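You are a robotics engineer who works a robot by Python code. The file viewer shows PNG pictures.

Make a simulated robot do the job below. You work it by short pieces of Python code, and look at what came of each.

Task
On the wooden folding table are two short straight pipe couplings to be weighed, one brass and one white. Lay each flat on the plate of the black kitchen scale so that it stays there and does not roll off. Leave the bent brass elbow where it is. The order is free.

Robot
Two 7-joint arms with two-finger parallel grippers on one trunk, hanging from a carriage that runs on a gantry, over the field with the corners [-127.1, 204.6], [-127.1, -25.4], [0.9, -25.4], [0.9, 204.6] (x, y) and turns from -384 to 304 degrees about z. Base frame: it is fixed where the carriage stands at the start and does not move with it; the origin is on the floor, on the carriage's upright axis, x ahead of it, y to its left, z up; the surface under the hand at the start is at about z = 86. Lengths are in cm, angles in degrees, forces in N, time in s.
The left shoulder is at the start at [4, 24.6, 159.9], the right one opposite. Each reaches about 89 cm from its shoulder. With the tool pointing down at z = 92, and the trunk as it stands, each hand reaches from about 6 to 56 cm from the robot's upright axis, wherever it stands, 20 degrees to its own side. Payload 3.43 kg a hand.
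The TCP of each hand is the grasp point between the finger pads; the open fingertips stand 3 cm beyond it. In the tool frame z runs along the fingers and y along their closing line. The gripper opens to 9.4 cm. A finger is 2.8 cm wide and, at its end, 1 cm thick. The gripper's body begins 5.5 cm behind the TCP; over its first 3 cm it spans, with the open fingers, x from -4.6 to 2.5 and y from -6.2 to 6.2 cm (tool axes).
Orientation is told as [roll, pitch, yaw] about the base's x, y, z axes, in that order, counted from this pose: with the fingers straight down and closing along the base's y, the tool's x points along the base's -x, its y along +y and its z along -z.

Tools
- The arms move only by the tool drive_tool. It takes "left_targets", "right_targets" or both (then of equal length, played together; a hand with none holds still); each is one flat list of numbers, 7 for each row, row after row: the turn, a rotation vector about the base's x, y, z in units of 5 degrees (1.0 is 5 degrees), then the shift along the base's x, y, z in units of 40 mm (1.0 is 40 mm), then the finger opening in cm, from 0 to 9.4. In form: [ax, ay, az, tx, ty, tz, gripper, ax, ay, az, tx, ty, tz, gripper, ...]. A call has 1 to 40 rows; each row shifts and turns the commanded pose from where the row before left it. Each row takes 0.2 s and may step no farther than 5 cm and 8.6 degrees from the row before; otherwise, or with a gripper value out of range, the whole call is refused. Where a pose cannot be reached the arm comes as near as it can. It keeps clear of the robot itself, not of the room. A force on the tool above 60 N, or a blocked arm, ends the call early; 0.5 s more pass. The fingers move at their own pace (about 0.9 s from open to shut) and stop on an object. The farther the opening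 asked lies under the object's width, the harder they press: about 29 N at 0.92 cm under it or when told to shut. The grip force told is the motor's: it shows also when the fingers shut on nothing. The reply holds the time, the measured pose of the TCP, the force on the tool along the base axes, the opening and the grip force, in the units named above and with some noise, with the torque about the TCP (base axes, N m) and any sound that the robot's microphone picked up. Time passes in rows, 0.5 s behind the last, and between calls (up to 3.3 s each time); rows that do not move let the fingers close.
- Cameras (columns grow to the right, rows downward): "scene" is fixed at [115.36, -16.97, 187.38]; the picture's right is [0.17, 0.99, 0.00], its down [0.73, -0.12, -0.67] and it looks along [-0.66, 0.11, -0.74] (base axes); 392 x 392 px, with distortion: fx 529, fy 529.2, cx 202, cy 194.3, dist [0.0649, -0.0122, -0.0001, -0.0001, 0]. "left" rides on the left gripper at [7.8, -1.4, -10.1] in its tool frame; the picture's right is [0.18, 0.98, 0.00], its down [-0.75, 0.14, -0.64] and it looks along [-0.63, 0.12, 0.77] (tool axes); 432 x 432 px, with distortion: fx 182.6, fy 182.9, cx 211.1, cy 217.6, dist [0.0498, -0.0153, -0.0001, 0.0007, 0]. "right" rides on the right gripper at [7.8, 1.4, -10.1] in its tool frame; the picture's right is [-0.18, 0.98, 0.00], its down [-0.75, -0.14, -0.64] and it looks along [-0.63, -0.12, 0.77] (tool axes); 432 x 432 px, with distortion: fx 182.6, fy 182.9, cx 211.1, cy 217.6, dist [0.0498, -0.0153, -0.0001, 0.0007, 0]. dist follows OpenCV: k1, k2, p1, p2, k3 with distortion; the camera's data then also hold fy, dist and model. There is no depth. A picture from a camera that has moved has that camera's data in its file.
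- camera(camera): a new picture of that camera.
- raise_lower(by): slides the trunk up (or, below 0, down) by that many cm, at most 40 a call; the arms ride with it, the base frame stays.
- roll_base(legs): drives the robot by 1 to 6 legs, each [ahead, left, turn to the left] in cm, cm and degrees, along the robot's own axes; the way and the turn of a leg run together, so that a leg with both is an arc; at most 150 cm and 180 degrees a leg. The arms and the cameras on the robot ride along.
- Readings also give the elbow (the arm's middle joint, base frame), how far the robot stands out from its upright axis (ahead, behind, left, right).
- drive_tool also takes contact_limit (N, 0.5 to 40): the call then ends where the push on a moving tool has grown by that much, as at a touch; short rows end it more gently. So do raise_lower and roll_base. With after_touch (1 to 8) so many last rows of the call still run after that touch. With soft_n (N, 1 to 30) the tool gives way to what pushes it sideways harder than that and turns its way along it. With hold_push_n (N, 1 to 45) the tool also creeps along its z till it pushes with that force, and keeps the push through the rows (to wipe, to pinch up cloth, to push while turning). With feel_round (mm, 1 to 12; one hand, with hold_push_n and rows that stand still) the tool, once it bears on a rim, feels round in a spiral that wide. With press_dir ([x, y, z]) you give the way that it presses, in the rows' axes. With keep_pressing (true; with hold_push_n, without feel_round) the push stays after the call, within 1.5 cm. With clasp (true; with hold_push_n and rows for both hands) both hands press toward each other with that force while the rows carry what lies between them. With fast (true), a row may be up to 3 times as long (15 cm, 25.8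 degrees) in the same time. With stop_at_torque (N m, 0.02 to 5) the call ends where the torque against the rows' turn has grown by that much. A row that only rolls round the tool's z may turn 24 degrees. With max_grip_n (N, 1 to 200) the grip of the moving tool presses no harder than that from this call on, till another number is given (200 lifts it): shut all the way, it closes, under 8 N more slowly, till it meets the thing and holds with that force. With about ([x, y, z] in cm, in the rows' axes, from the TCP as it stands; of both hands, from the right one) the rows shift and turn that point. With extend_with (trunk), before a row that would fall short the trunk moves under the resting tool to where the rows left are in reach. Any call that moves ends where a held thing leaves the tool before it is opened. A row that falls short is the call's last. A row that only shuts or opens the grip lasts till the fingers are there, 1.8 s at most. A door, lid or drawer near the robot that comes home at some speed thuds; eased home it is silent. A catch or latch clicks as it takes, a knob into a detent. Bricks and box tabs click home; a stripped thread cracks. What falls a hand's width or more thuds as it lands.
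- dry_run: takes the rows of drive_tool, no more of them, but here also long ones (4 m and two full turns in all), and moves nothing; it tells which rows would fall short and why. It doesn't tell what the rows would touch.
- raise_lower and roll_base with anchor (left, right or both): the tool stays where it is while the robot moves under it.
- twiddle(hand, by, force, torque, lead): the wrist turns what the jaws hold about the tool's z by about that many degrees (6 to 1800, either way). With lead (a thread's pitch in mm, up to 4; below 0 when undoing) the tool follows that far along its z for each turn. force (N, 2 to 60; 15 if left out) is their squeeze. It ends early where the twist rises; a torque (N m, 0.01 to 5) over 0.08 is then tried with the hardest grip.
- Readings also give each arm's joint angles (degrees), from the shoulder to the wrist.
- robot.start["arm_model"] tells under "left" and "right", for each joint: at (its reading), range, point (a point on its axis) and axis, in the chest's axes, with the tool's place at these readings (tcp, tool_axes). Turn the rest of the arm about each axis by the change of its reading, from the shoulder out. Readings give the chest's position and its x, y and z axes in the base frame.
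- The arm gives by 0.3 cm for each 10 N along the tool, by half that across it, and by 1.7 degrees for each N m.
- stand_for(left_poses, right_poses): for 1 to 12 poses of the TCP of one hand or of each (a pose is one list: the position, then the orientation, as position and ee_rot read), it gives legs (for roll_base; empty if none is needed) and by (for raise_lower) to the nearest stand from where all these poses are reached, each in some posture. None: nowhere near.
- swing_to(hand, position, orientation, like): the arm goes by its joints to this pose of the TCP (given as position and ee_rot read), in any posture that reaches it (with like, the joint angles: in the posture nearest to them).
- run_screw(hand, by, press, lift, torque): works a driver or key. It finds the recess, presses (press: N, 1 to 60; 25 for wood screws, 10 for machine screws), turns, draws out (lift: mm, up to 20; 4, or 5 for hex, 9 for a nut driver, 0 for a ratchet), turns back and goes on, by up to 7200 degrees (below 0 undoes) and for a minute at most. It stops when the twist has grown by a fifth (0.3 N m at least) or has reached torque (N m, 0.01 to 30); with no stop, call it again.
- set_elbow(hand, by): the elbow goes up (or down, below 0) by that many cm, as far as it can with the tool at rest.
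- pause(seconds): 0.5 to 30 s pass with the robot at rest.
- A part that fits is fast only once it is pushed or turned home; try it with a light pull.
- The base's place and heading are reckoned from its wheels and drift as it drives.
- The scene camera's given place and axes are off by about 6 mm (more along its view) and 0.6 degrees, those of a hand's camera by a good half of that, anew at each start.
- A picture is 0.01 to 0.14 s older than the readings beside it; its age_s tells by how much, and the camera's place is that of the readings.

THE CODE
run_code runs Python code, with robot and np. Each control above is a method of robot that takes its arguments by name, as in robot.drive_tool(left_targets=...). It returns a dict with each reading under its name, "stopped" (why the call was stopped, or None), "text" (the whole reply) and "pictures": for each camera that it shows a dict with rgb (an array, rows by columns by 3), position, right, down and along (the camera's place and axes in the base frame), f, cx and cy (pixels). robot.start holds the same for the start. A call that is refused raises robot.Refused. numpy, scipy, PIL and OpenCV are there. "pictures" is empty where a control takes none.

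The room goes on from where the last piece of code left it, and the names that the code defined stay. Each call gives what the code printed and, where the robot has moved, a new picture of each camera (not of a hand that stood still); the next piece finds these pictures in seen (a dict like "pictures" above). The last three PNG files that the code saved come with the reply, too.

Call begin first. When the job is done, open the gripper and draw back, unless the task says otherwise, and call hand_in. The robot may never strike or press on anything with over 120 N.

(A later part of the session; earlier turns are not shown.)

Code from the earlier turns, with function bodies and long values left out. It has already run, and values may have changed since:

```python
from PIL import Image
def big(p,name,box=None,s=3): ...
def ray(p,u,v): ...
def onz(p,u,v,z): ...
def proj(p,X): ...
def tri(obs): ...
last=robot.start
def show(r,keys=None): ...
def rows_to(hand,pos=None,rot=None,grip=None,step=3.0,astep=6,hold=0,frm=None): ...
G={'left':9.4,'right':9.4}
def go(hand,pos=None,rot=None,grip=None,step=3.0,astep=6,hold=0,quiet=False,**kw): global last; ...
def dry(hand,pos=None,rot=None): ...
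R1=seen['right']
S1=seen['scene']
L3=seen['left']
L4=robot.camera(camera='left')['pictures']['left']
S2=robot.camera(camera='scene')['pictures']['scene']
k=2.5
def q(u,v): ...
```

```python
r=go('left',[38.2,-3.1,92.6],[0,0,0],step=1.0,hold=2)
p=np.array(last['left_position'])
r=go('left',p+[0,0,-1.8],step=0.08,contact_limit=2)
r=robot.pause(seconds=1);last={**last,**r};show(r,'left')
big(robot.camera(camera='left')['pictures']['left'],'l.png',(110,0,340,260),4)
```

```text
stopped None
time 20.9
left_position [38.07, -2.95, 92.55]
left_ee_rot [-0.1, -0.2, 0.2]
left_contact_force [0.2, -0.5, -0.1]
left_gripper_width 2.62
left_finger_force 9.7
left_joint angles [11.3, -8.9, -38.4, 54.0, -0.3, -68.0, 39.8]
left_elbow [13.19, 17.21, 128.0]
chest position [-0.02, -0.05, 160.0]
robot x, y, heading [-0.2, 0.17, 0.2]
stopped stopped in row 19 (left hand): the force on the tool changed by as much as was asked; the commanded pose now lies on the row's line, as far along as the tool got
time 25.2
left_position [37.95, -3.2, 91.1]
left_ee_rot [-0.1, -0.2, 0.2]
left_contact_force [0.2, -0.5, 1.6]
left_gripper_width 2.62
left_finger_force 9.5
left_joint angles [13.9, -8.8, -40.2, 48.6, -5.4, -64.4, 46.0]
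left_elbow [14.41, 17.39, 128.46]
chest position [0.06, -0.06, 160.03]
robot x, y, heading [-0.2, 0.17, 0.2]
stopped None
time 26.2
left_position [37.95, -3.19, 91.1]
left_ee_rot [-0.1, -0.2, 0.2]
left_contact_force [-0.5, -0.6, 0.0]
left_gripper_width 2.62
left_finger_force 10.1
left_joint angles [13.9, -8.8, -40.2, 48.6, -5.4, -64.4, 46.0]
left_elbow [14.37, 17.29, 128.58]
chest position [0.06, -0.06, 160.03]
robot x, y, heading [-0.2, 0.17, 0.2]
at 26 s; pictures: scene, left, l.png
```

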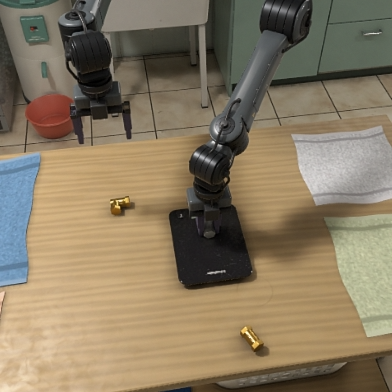

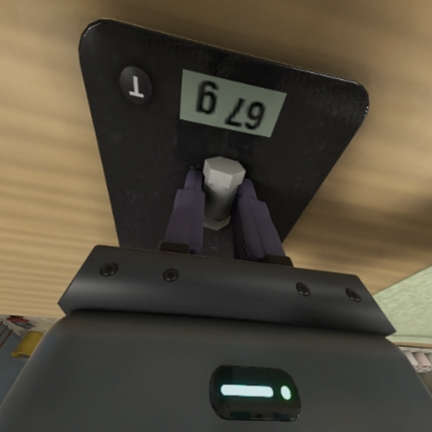

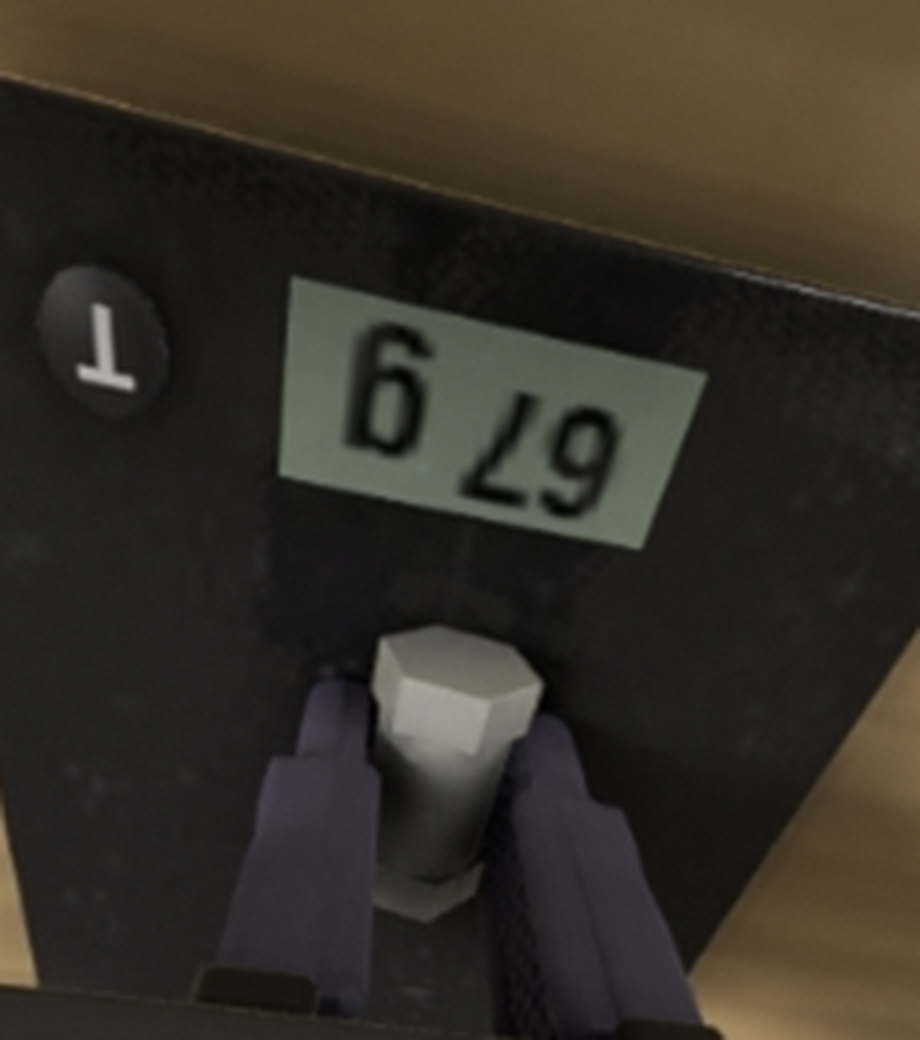

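```python
def strip(ps,name,box,s=3):
    ims=[Image.fromarray(np.asarray(p['rgb']).astype(np.uint8)).crop(box) for p in ps]
    w,h=ims[0].size
    W=Image.new('RGB',(w*len(ims),h))
    for i,m in enumerate(ims): W.paste(m,(i*w,0))
    W.resize((int(W.width*s),int(W.height*s)),Image.LANCZOS).save(name)
def cam(c): return robot.camera(camera=c)['pictures'][c]
rows=[]
for g in [2.5,2.6,2.7,2.8,2.9,3.0,3.1,3.2,3.3,3.3,3.3]: rows+=[0,0,0,0,0,0,g]
r=robot.drive_tool(left_targets=rows);last={**last,**r};G['left']=3.3;show(r,'left')
ps=[cam('left')]
for i in range(2):
    robot.pause(seconds=1.5);ps.append(cam('left'))
strip(ps,'l.png',(165,60,295,250),3.5)
```

```text
stopped None
time 29.0
left_position [37.94, -3.18, 91.09]
left_ee_rot [-0.1, -0.1, 0.3]
left_contact_force [-0.3, 0.1, 0.3]
left_gripper_width 3.25
left_finger_force 0.0
left_joint angles [13.9, -8.8, -40.1, 48.5, -5.4, -64.5, 46.0]
left_elbow [14.27, 17.35, 128.29]
chest position [0.06, -0.06, 160.03]
robot x, y, heading [-0.2, 0.17, 0.2]
at 32 s; pictures: scene, left, l.png
```

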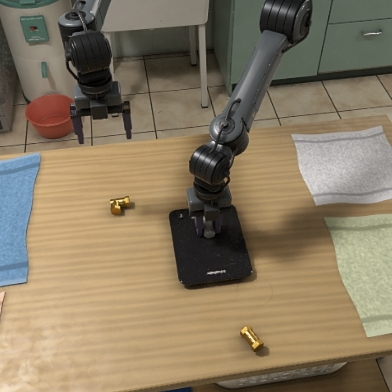

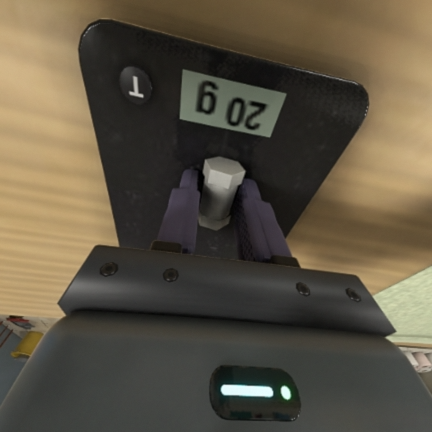

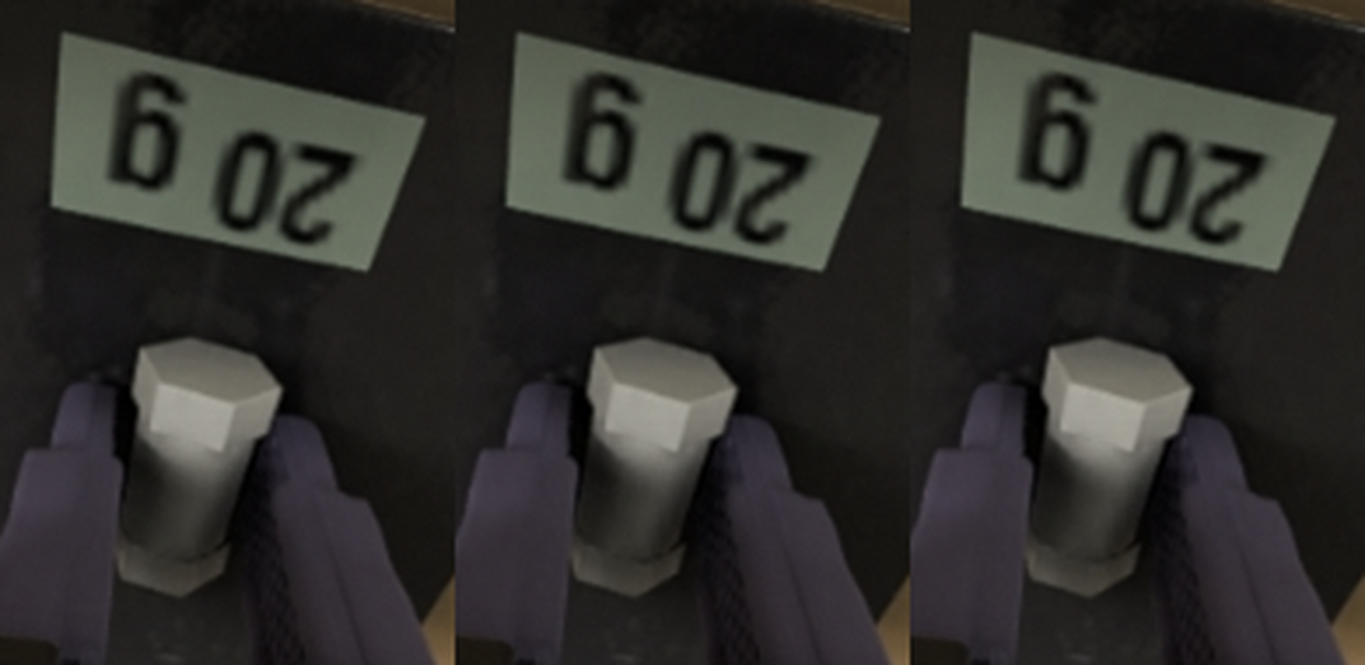

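```python
rows=[]
for g in [3.6,4,4.5,5,5.5,5.5,5.5]: rows+=[0,0,0,0,0,0,g]
r=robot.drive_tool(left_targets=rows);last={**last,**r};G['left']=5.5
ps=[cam('left')]
robot.pause(seconds=3);ps.append(cam('left'))
strip(ps,'l.png',(145,60,305,250),3.5)
p=np.array(last['left_position'])
r=go('left',p+[0,0,3.5],step=0.6,quiet=True)
r=go('left',p+[0,0,12],step=2)
print(robot.stand_for(left_poses=[[66.7,1.3,89.3,0,0,25],[66.7,1.3,99,0,0,25],[45,-3,91,0,0,0],[45,-3,99,0,0,0]]))
```

```text
stopped None
time 39.8
left_position [37.89, -3.28, 103.19]
left_ee_rot [-0.2, -0.2, 0.3]
left_contact_force [0.0, 0.5, 0.5]
left_gripper_width 5.49
left_finger_force 0.1
left_joint angles [6.6, -4.8, -38.1, 79.5, -7.0, -87.4, 45.6]
left_elbow [10.26, 19.7, 127.04]
chest position [0.07, -0.06, 160.03]
robot x, y, heading [-0.2, 0.17, 0.2]
{'stopped': None, 'text': 'legs: [[0.0, -15.0, 0.0], [0.0, 0.0, -30.0]]\nby: -30.0', 'legs': [[0.0, -15.0, 0.0], [0.0, 0.0, -30.0]], 'by': -30.0, 'pictures': {}}
at 40 s; pictures: scene, left, l.png
```

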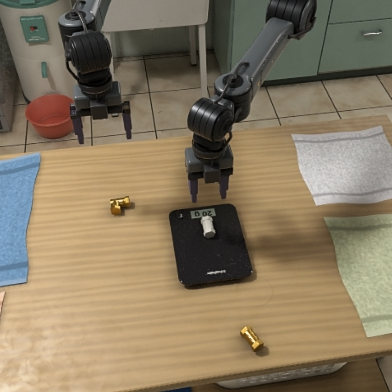

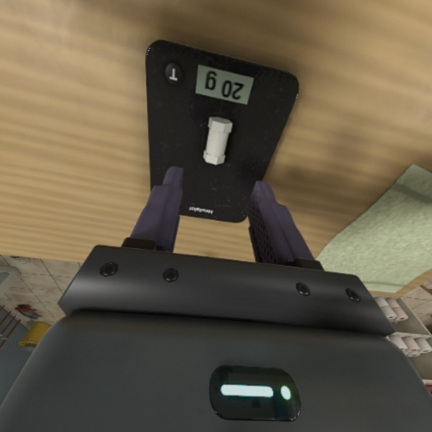

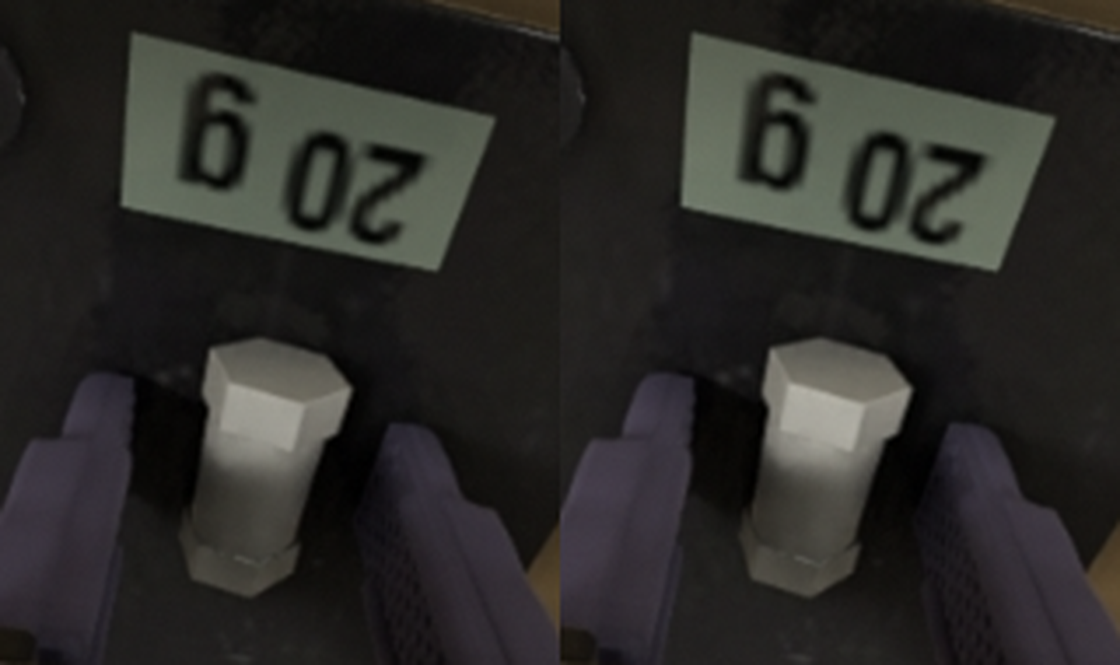

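```python
L5=seen['left']; S3=seen['scene']
r=go('right',[24,-24,120],[0,0,0],quiet=True)
r=go('left',[38,5,118],[0,0,0],quiet=True)
r=robot.raise_lower(by=-12);last={**last,**r};show(r)
r=robot.roll_base(legs=[[0,0,-45]]);last={**last,**r};show(r)
dry('left',[64,0.5,100],[0,0,25])
dry('left',[66.7,1.3,89],[0,0,25])
```

```text
stopped None
time 44.1
left_position [38.13, 5.05, 106.03]
left_ee_rot [-0.1, -0.2, 0.3]
left_contact_force [-0.5, 1.2, -0.4]
left_gripper_width 5.49
left_finger_force 0.0
left_joint angles [0.3, -4.9, -24.9, 109.4, -11.4, -111.9, 35.9]
left_elbow [7.1, 20.52, 114.47]
right_position [23.84, -24.16, 103.13]
right_ee_rot [0.0, 0.0, 0.0]
right_contact_force [-0.4, 0.2, -0.2]
right_gripper_width 9.4
right_finger_force 0.0
right_joint angles [-33.0, -9.3, 7.3, 134.7, -19.4, -101.4, 7.8]
right_elbow [-11.48, -19.72, 118.49]
chest position [-0.08, 0.06, 148.23]
robot x, y, heading [-0.2, 0.17, 0.2]
stopped None
time 46.5
left_position [30.03, -23.81, 106.12]
left_ee_rot [-0.1, -0.1, -45.8]
left_contact_force [-0.6, -0.1, 0.0]
left_gripper_width 5.49
left_finger_force 0.0
left_joint angles [0.3, -4.8, -25.0, 109.3, -11.4, -111.9, 35.9]
left_elbow [19.47, 8.98, 114.95]
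right_position [-0.86, -33.86, 103.11]
right_ee_rot [0.0, 0.0, -46.1]
right_contact_force [-0.1, 0.9, -0.9]
right_gripper_width 9.4
right_finger_force 0.0
right_joint angles [-33.0, -9.4, 7.3, 134.7, -19.4, -101.3, 7.8]
right_elbow [-22.32, -5.29, 118.33]
chest position [-0.09, 0.06, 148.22]
robot x, y, heading [0.43, 0.01, -45.8]
every row is in reach
every row is in reach
at 46 s; pictures: scene, right, left
```

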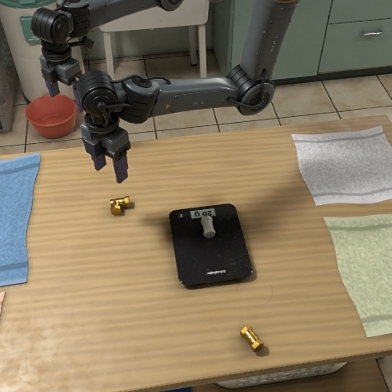

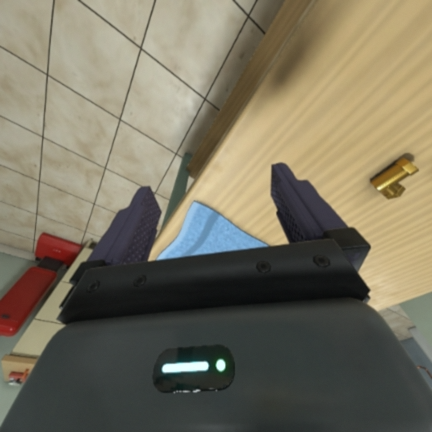

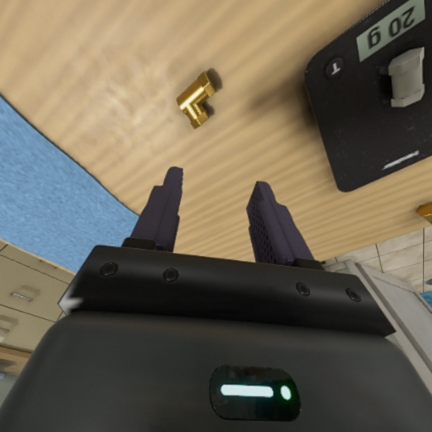

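```python
S4=seen['scene']
big(S4,'s.png',(230,315,275,360),16)
a=onz(S4,246,331,87.2);b=onz(S4,257,346,87.2);print(a,b,np.degrees(np.arctan2(*(b-a)[1::-1])))
r=go('left',[64,0.5,102],[0,0,25],grip=6.5,step=2.5,hold=2)
L6=cam('left');big(L6,'l.png',(140,80,290,230),6)
```

```text
[64.8   0.74 87.2 ] [68.37  2.2  87.2 ] 22.196638082748546
stopped None
time 50.9
left_position [63.96, 0.39, 101.7]
left_ee_rot [-0.2, 0.1, 25.0]
left_contact_force [-0.2, 0.0, -0.2]
left_gripper_width 6.45
left_finger_force 0.0
left_joint angles [9.5, 6.8, 24.5, 91.5, 9.9, -103.1, 36.1]
left_elbow [29.73, 11.82, 115.53]
chest position [-0.08, 0.06, 148.22]
robot x, y, heading [0.43, 0.01, -45.8]
at 51 s; pictures: scene, left, s.png, l.png
```

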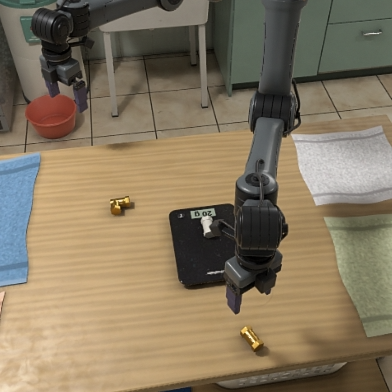

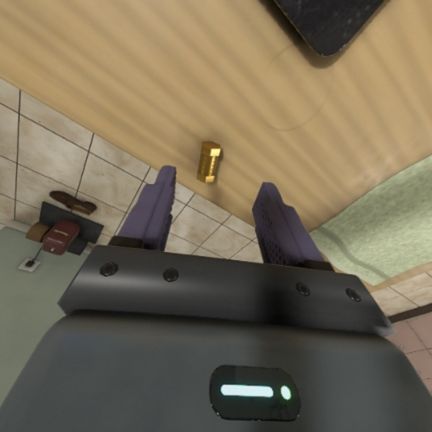

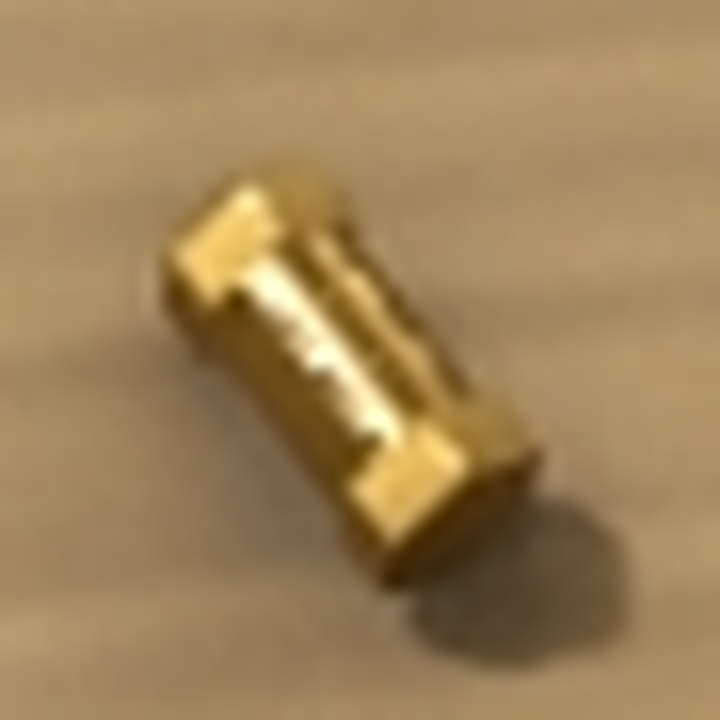

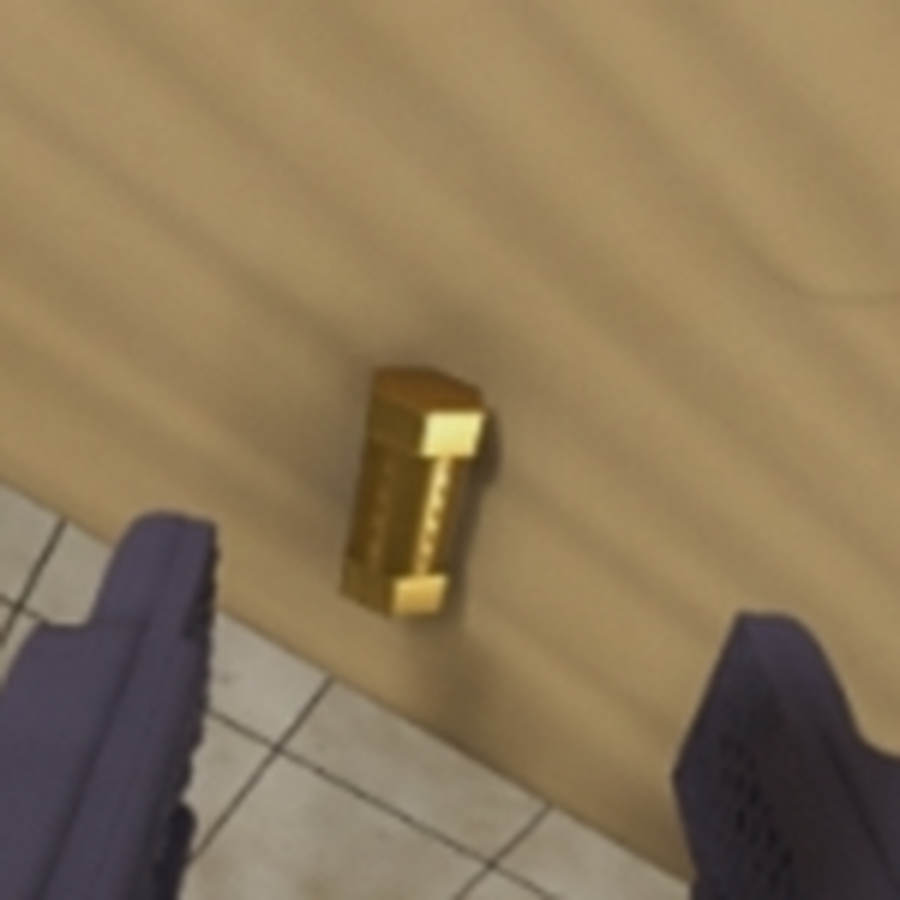

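```python
for z in (88.0,88.4):
    A=onz(L6,140+427/6-.5,80+412/6-.5,z);B=onz(L6,140+393/6-.5,80+616/6-.5,z);print(z,A,B,(A+B)/2,np.linalg.norm(A-B),np.degrees(np.arctan2(*(B-A)[1::-1])))
print(tri([(L6,140+427/6-.5,80+412/6-.5),(S4,230+250/16-.5,315+180/16-.5)]))
print(tri([(L6,140+393/6-.5,80+616/6-.5),(S4,230+470/16-.5,315+465/16-.5)]))
c=(A+B)/2; yaw=np.degrees(np.arctan2(*(B-A)[1::-1]))
r=go('left',[c[0],c[1],93],[0,0,yaw],step=1.5,hold=2)
L7=cam('left');big(L7,'l.png',(140,100,300,260),6)
```

```text
88.0 [64.42  0.61 88.  ] [68.86  2.78 88.  ] [66.64  1.69 88.  ] 4.945903665505704 26.024682363053117
88.4 [64.3   0.52 88.4 ] [68.67  2.66 88.4 ] [66.49  1.59 88.4 ] 4.862883880939938 26.024682363053092
(array([64.28,  0.55, 88.49]), [0.04, 0.04])
(array([68.57,  2.51, 88.62]), [0.09, 0.09])
stopped None
time 52.8
left_position [66.57, 1.66, 93.22]
left_ee_rot [0.5, -0.1, 25.9]
left_contact_force [-0.1, -0.2, -0.4]
left_gripper_width 6.45
left_finger_force 0.0
left_joint angles [13.3, 7.4, 28.0, 73.2, 9.2, -88.6, 33.9]
left_elbow [31.79, 10.62, 116.43]
chest position [-0.08, 0.06, 148.22]
robot x, y, heading [0.43, 0.01, -45.8]
at 53 s; pictures: scene, left, l.png
```

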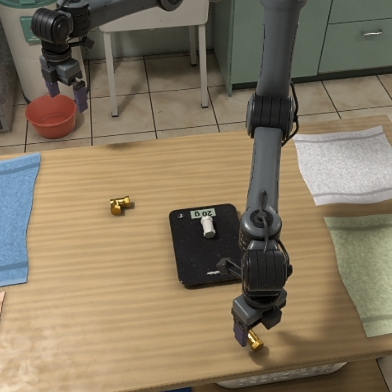

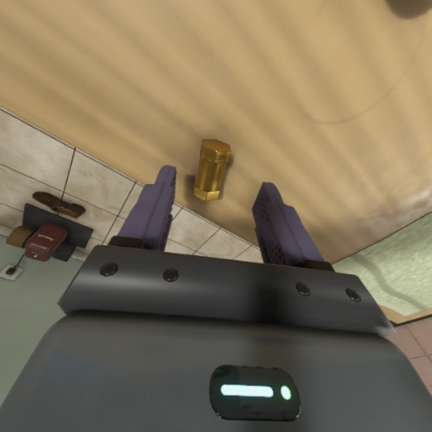

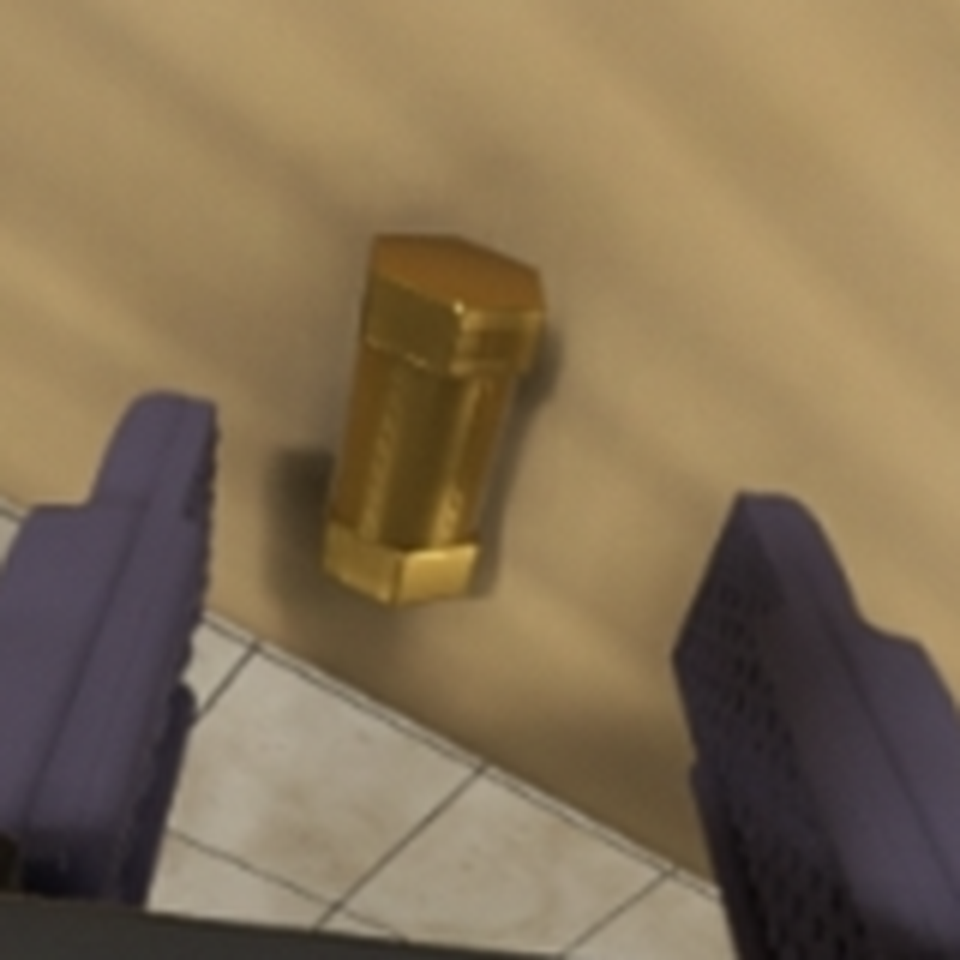

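```python
A=onz(L7,140+459/6-.5,100+307/6-.5,88.45);B=onz(L7,140+394/6-.5,100+605/6-.5,88.45);c=(A+B)/2; yaw=np.degrees(np.arctan2(*(B-A)[1::-1]));print(A,B,c,yaw)
assert np.linalg.norm(c[:2]-[66.5,1.6])<0.7 and abs(yaw-26)<4
r=go('left',[c[0],c[1],90],[0,0,yaw],step=0.8,hold=2,quiet=True)
r=go('left',[c[0],c[1],88.5],[0,0,yaw],step=0.15,contact_limit=2.5)
zt=last['left_position'][2]
r=go('left',[c[0],c[1],zt+0.35],[0,0,yaw],hold=2,quiet=True)
ps=[cam('left')]
r=go('left',grip=0,hold=8,max_grip_n=14)
ps.append(cam('left'));strip(ps,'l.png',(150,130,290,260),4.5)
```

```text
[64.31  0.51 88.45] [68.75  2.61 88.45] [66.53  1.56 88.45] 25.300107878760894
stopped stopped in row 9 (left hand): the force on the tool changed by as much as was asked; the commanded pose now lies on the row's line, as far along as the tool got
time 56.6
left_position [66.59, 1.39, 89.04]
left_ee_rot [-0.1, 0.0, 25.1]
left_contact_force [0.6, -0.4, 0.6]
left_gripper_width 6.45
left_finger_force 0.1
left_joint angles [15.1, 7.2, 29.5, 64.6, 8.1, -80.9, 32.9]
left_elbow [32.6, 10.02, 116.6]
chest position [-0.08, 0.06, 148.22]
robot x, y, heading [0.43, 0.01, -45.8]
stopped None
time 61.7
left_position [66.62, 1.64, 89.34]
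left_ee_rot [-0.2, 0.0, 25.1]
left_contact_force [-0.1, 0.6, -1.0]
left_gripper_width 2.66
left_finger_force 13.6
left_joint angles [14.7, 7.2, 29.7, 65.6, 8.1, -81.6, 32.7]
left_elbow [32.55, 10.32, 116.59]
chest position [-0.08, 0.06, 148.22]
robot x, y, heading [0.43, 0.01, -45.8]
at 62 s; pictures: scene, left, l.png
```

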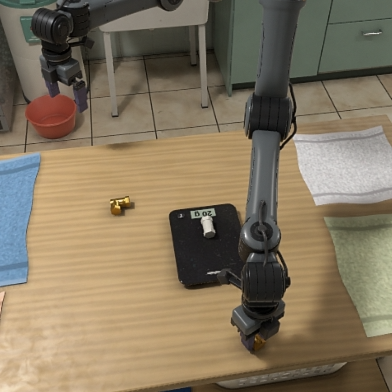

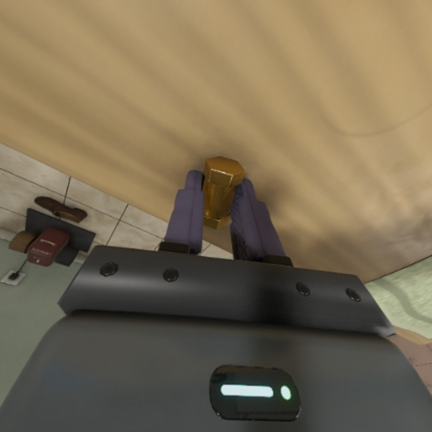

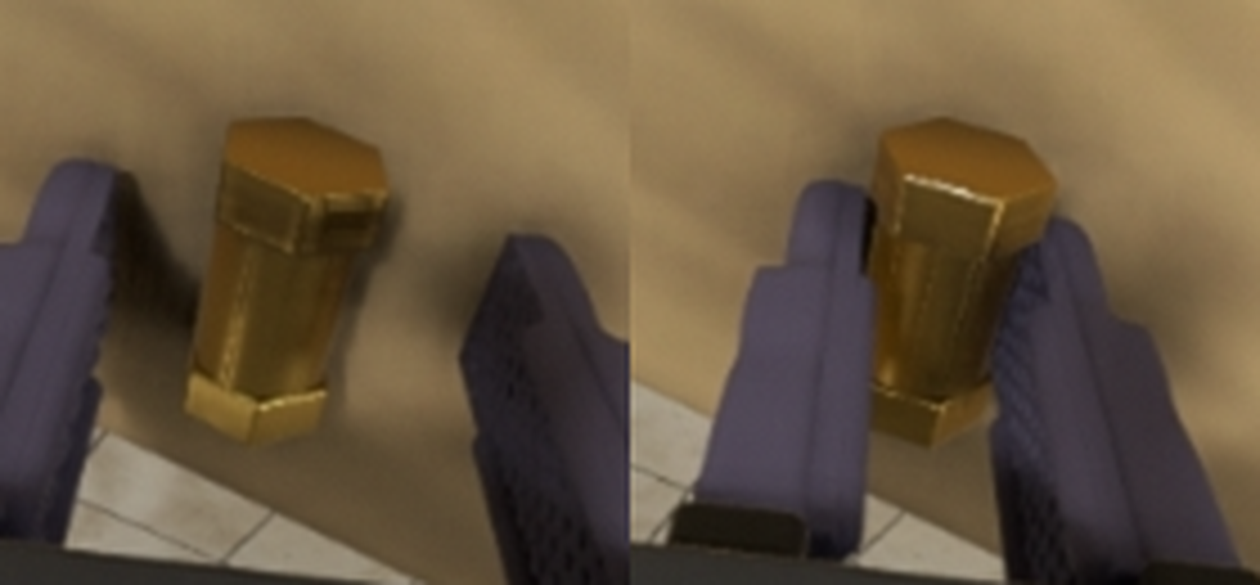

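```python
p=np.array(last['left_position'])
r=go('left',p+[0,0,8],step=1.2,quiet=True)
r=go('left',[45.2,-3.1,97],[0,0,0],step=2,hold=3)
L8=cam('left');big(L8,'l.png',(90,0,350,260),4)
```

```text
stopped None
time 66.3
left_position [45.16, -3.15, 96.87]
left_ee_rot [-0.1, 0.1, 0.3]
left_contact_force [-0.3, -0.4, -1.0]
left_gripper_width 2.66
left_finger_force 13.4
left_joint angles [-15.3, -2.1, 8.9, 112.2, 5.3, -96.7, 31.9]
left_elbow [16.08, 17.81, 114.57]
chest position [-0.08, 0.06, 148.22]
robot x, y, heading [0.43, 0.01, -45.8]
at 66 s; pictures: scene, left, l.png
```

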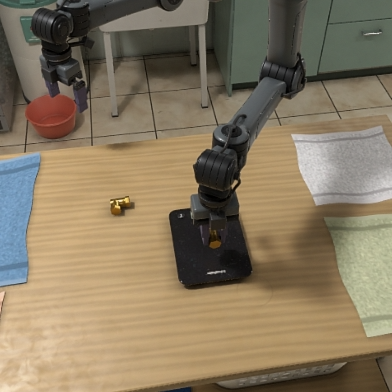

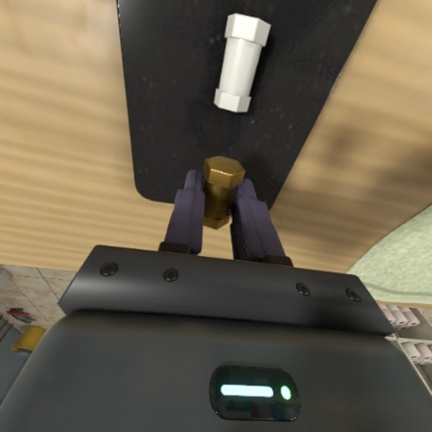

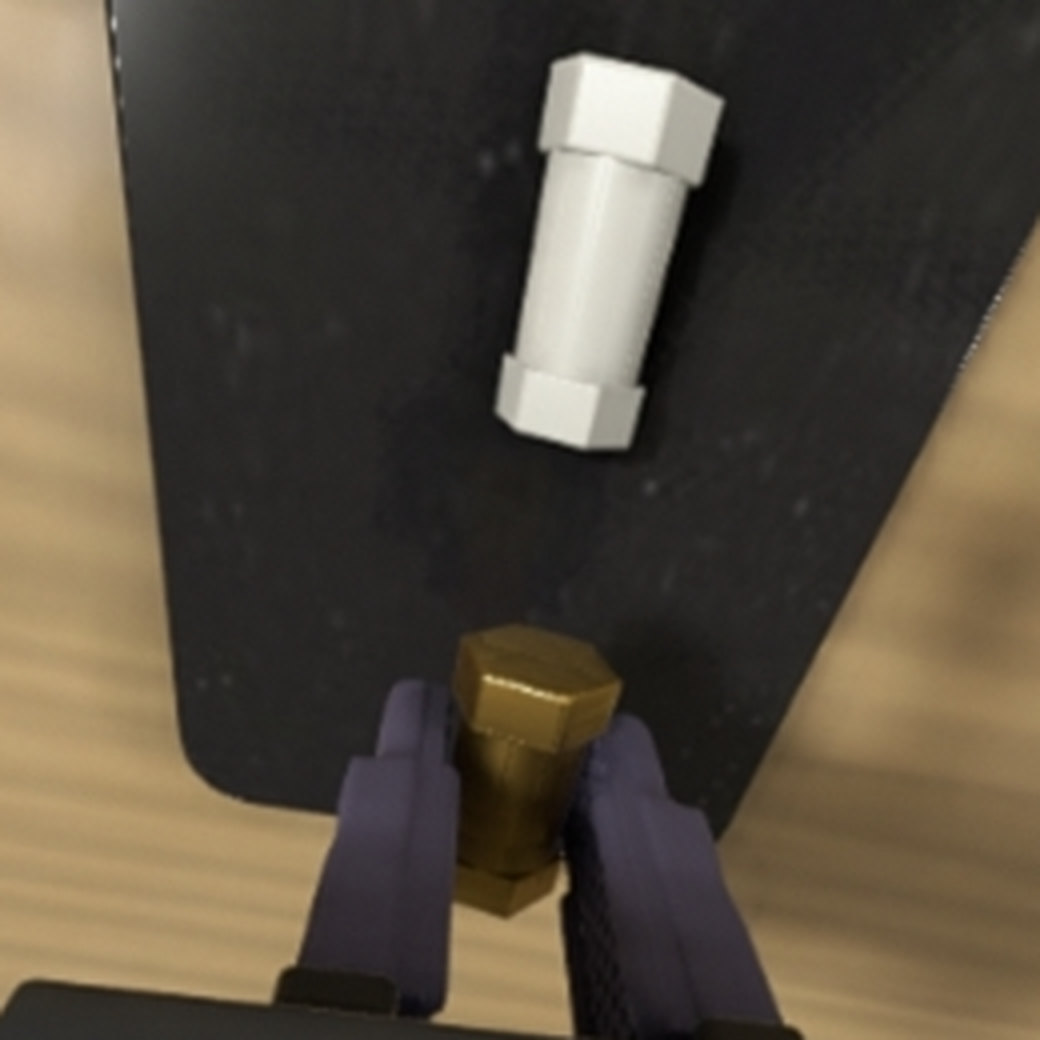

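```python
a=onz(L8,90+555/4,440/4,90.2);print('white far end',a,'near',onz(L8,90+630/4,62/4,90.2),'plate end',onz(L8,90+300/4,810/4,87.75))
assert a[0]<41.3
r=go('left',[44.8,-3.1,92.2],[0,0,0],step=0.8,hold=3)
p=np.array(last['left_position'])
r=go('left',p+[0,0,-1.5],step=0.06,contact_limit=2.5)
r=robot.pause(seconds=1);last={**last,**r};show(r,'left')
big(cam('left'),'l.png',(110,0,340,260),4)
```

```text
white far end [40.05 -2.8  90.2 ] near [35.07 -2.95 90.2 ] plate end [51.89 -7.94 87.75]
stopped None
time 68.2
left_position [44.62, -3.02, 92.17]
left_ee_rot [0.2, 0.0, -0.1]
left_contact_force [0.4, 0.1, -0.7]
left_gripper_width 2.66
left_finger_force 13.3
left_joint angles [-15.7, -2.2, 8.5, 105.1, 5.4, -89.5, 31.7]
left_elbow [15.63, 18.18, 114.71]
chest position [-0.08, 0.06, 148.22]
robot x, y, heading [0.43, 0.01, -45.8]
stopped stopped in row 20 (left hand): the force on the tool changed by as much as was asked; the commanded pose now lies on the row's line, as far along as the tool got
time 72.8
left_position [44.94, -3.01, 91.2]
left_ee_rot [0.2, 0.0, -0.1]
left_contact_force [0.6, 0.2, 0.6]
left_gripper_width 2.66
left_finger_force 12.9
left_joint angles [-15.2, -2.4, 8.8, 103.1, 5.3, -88.0, 31.4]
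left_elbow [15.8, 17.73, 114.96]
chest position [-0.08, 0.06, 148.22]
robot x, y, heading [0.43, 0.01, -45.8]
stopped None
time 73.8
left_position [44.94, -3.02, 91.2]
left_ee_rot [0.2, 0.0, -0.1]
left_contact_force [0.5, -0.3, 0.1]
left_gripper_width 2.66
left_finger_force 13.6
left_joint angles [-15.2, -2.3, 8.8, 103.1, 5.3, -88.0, 31.4]
left_elbow [15.8, 17.73, 114.96]
chest position [-0.08, 0.06, 148.22]
robot x, y, heading [0.43, 0.01, -45.8]
at 74 s; pictures: scene, left, l.png
```

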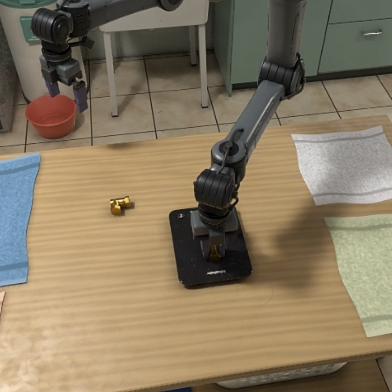

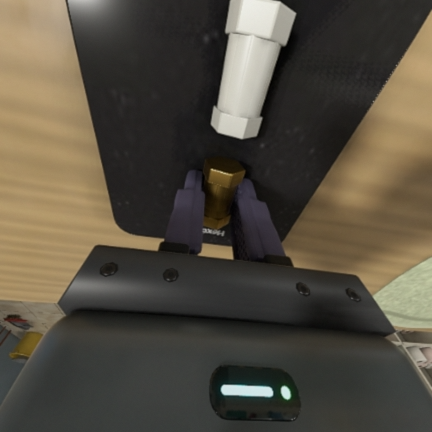

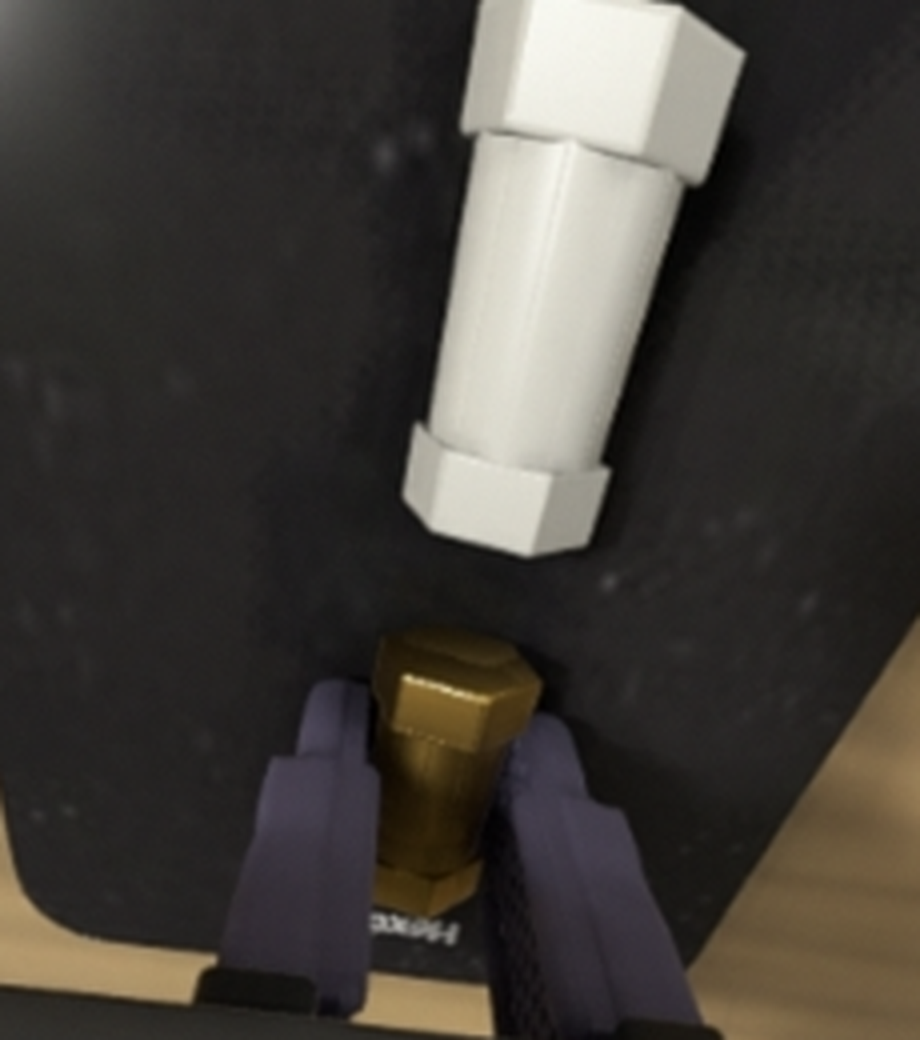

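```python
rows=[]
for g in [2.5,2.6,2.7,2.8,2.9,3.0,3.1,3.2,3.3,3.3,3.3]: rows+=[0,0,0,0,0,0,g]
r=robot.drive_tool(left_targets=rows);last={**last,**r};G['left']=3.3;show(r,'left')
ps=[cam('left')]
for i in range(2):
    robot.pause(seconds=1.5);ps.append(cam('left'))
strip(ps,'l.png',(165,90,295,250),3.5)
```

```text
stopped None
time 76.9
left_position [44.94, -3.02, 91.19]
left_ee_rot [0.2, 0.0, -0.1]
left_contact_force [-0.8, -0.2, 0.4]
left_gripper_width 3.27
left_finger_force 0.1
left_joint angles [-15.2, -2.3, 8.7, 103.1, 5.3, -87.9, 31.5]
left_elbow [15.8, 17.73, 114.96]
chest position [-0.08, 0.06, 148.22]
robot x, y, heading [0.43, 0.01, -45.8]
at 80 s; pictures: scene, left, l.png
```

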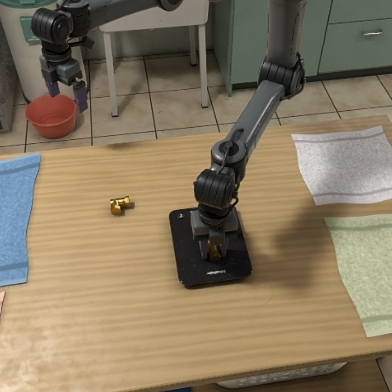

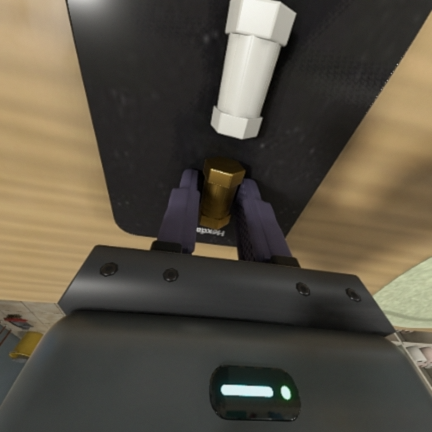

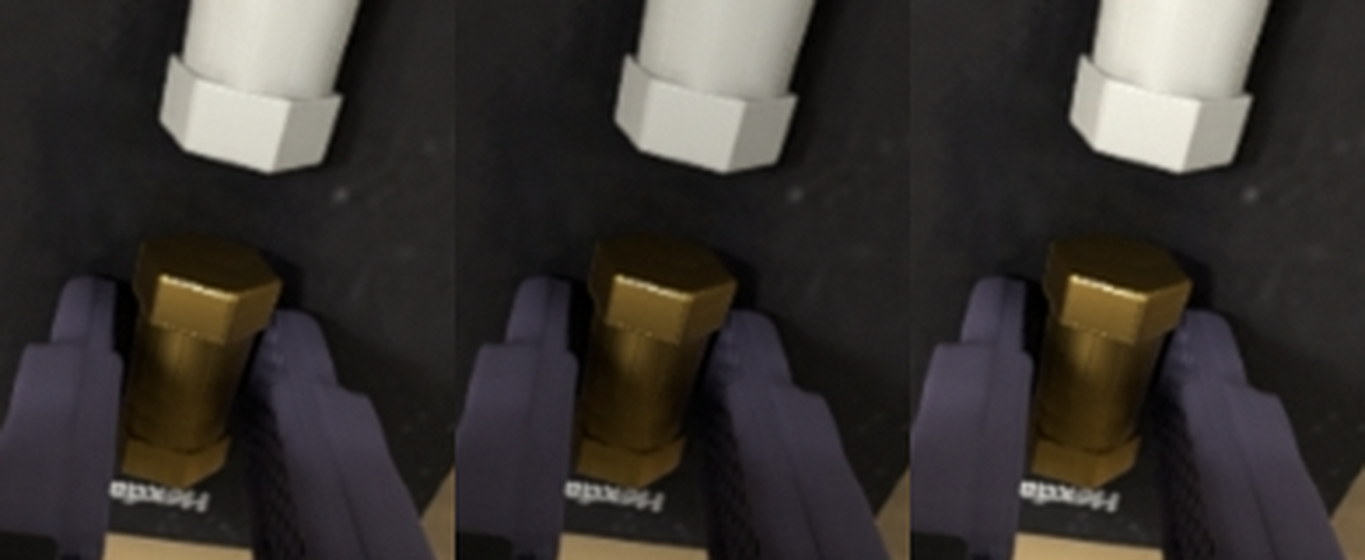

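```python
rows=[]
for g in [3.6,4,4.5,5,5.5,6,6,6]: rows+=[0,0,0,0,0,0,g]
r=robot.drive_tool(left_targets=rows);last={**last,**r};G['left']=6
p=np.array(last['left_position'])
r=go('left',p+[0,0,4],step=0.6,quiet=True)
r=go('left',p+[0,0,10],step=2,grip=9.4,quiet=True)
r=go('left',[33,-3,107],step=2,hold=2)
ps=[cam('left')]
robot.pause(seconds=20);ps.append(cam('left'))
strip(ps,'l.png',(140,80,300,250),4)
big(cam('scene'),'s.png',(150,170,290,310),6)
```

```text
stopped None
time 87.5
left_position [32.92, -3.27, 107.01]
left_ee_rot [0.2, -0.1, -0.2]
left_contact_force [0.0, 0.4, 0.2]
left_gripper_width 9.39
left_finger_force 0.0
left_joint angles [-28.6, 6.7, -9.4, 138.4, 3.4, -109.3, 54.1]
left_elbow [13.62, 26.34, 117.22]
chest position [-0.07, 0.05, 148.22]
robot x, y, heading [0.43, 0.01, -45.8]
at 108 s; pictures: scene, left, l.png, s.png
```

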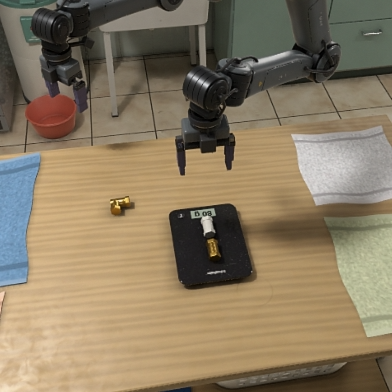

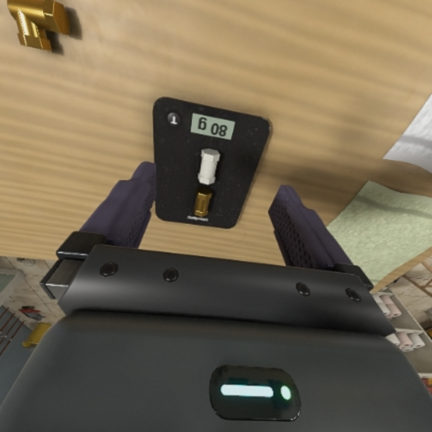

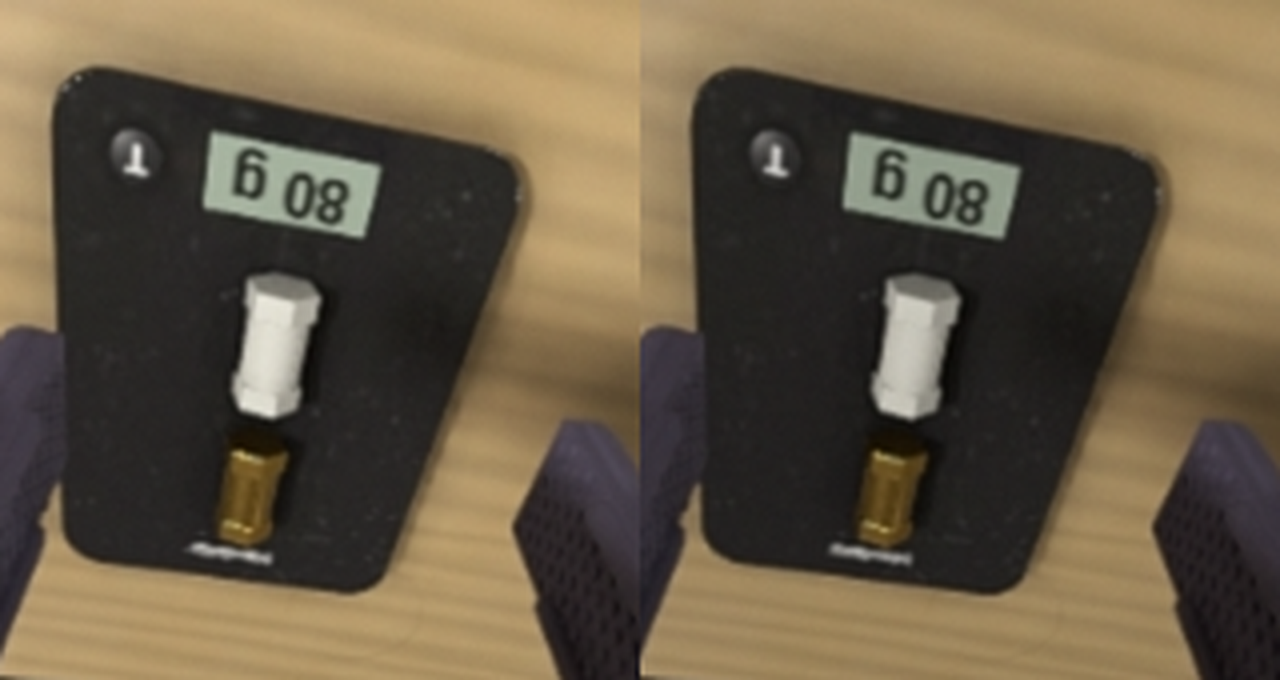

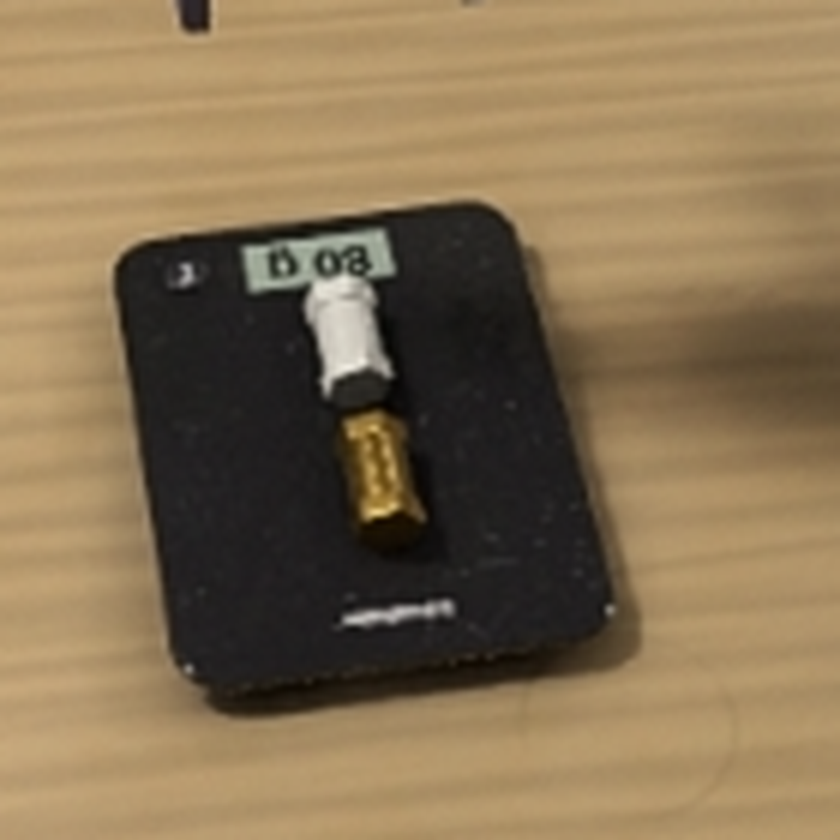

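```python
r=robot.raise_lower(by=11);last={**last,**r};show(r,'left')
robot.pause(seconds=3)
strip([S1,cam('scene')],'s.png',(90,160,290,360),3.2)
```

```text
stopped None
time 109.4
left_position [32.87, -3.09, 117.93]
left_ee_rot [0.2, 0.0, -0.2]
left_contact_force [0.0, -1.6, -0.7]
left_gripper_width 9.39
left_finger_force 0.0
left_joint angles [-28.7, 5.9, -8.8, 138.3, 2.3, -109.3, 54.2]
left_elbow [13.34, 25.96, 128.18]
chest position [0.04, -0.06, 159.25]
robot x, y, heading [0.43, 0.01, -45.8]
at 112 s; pictures: scene, right, left, s.png
```

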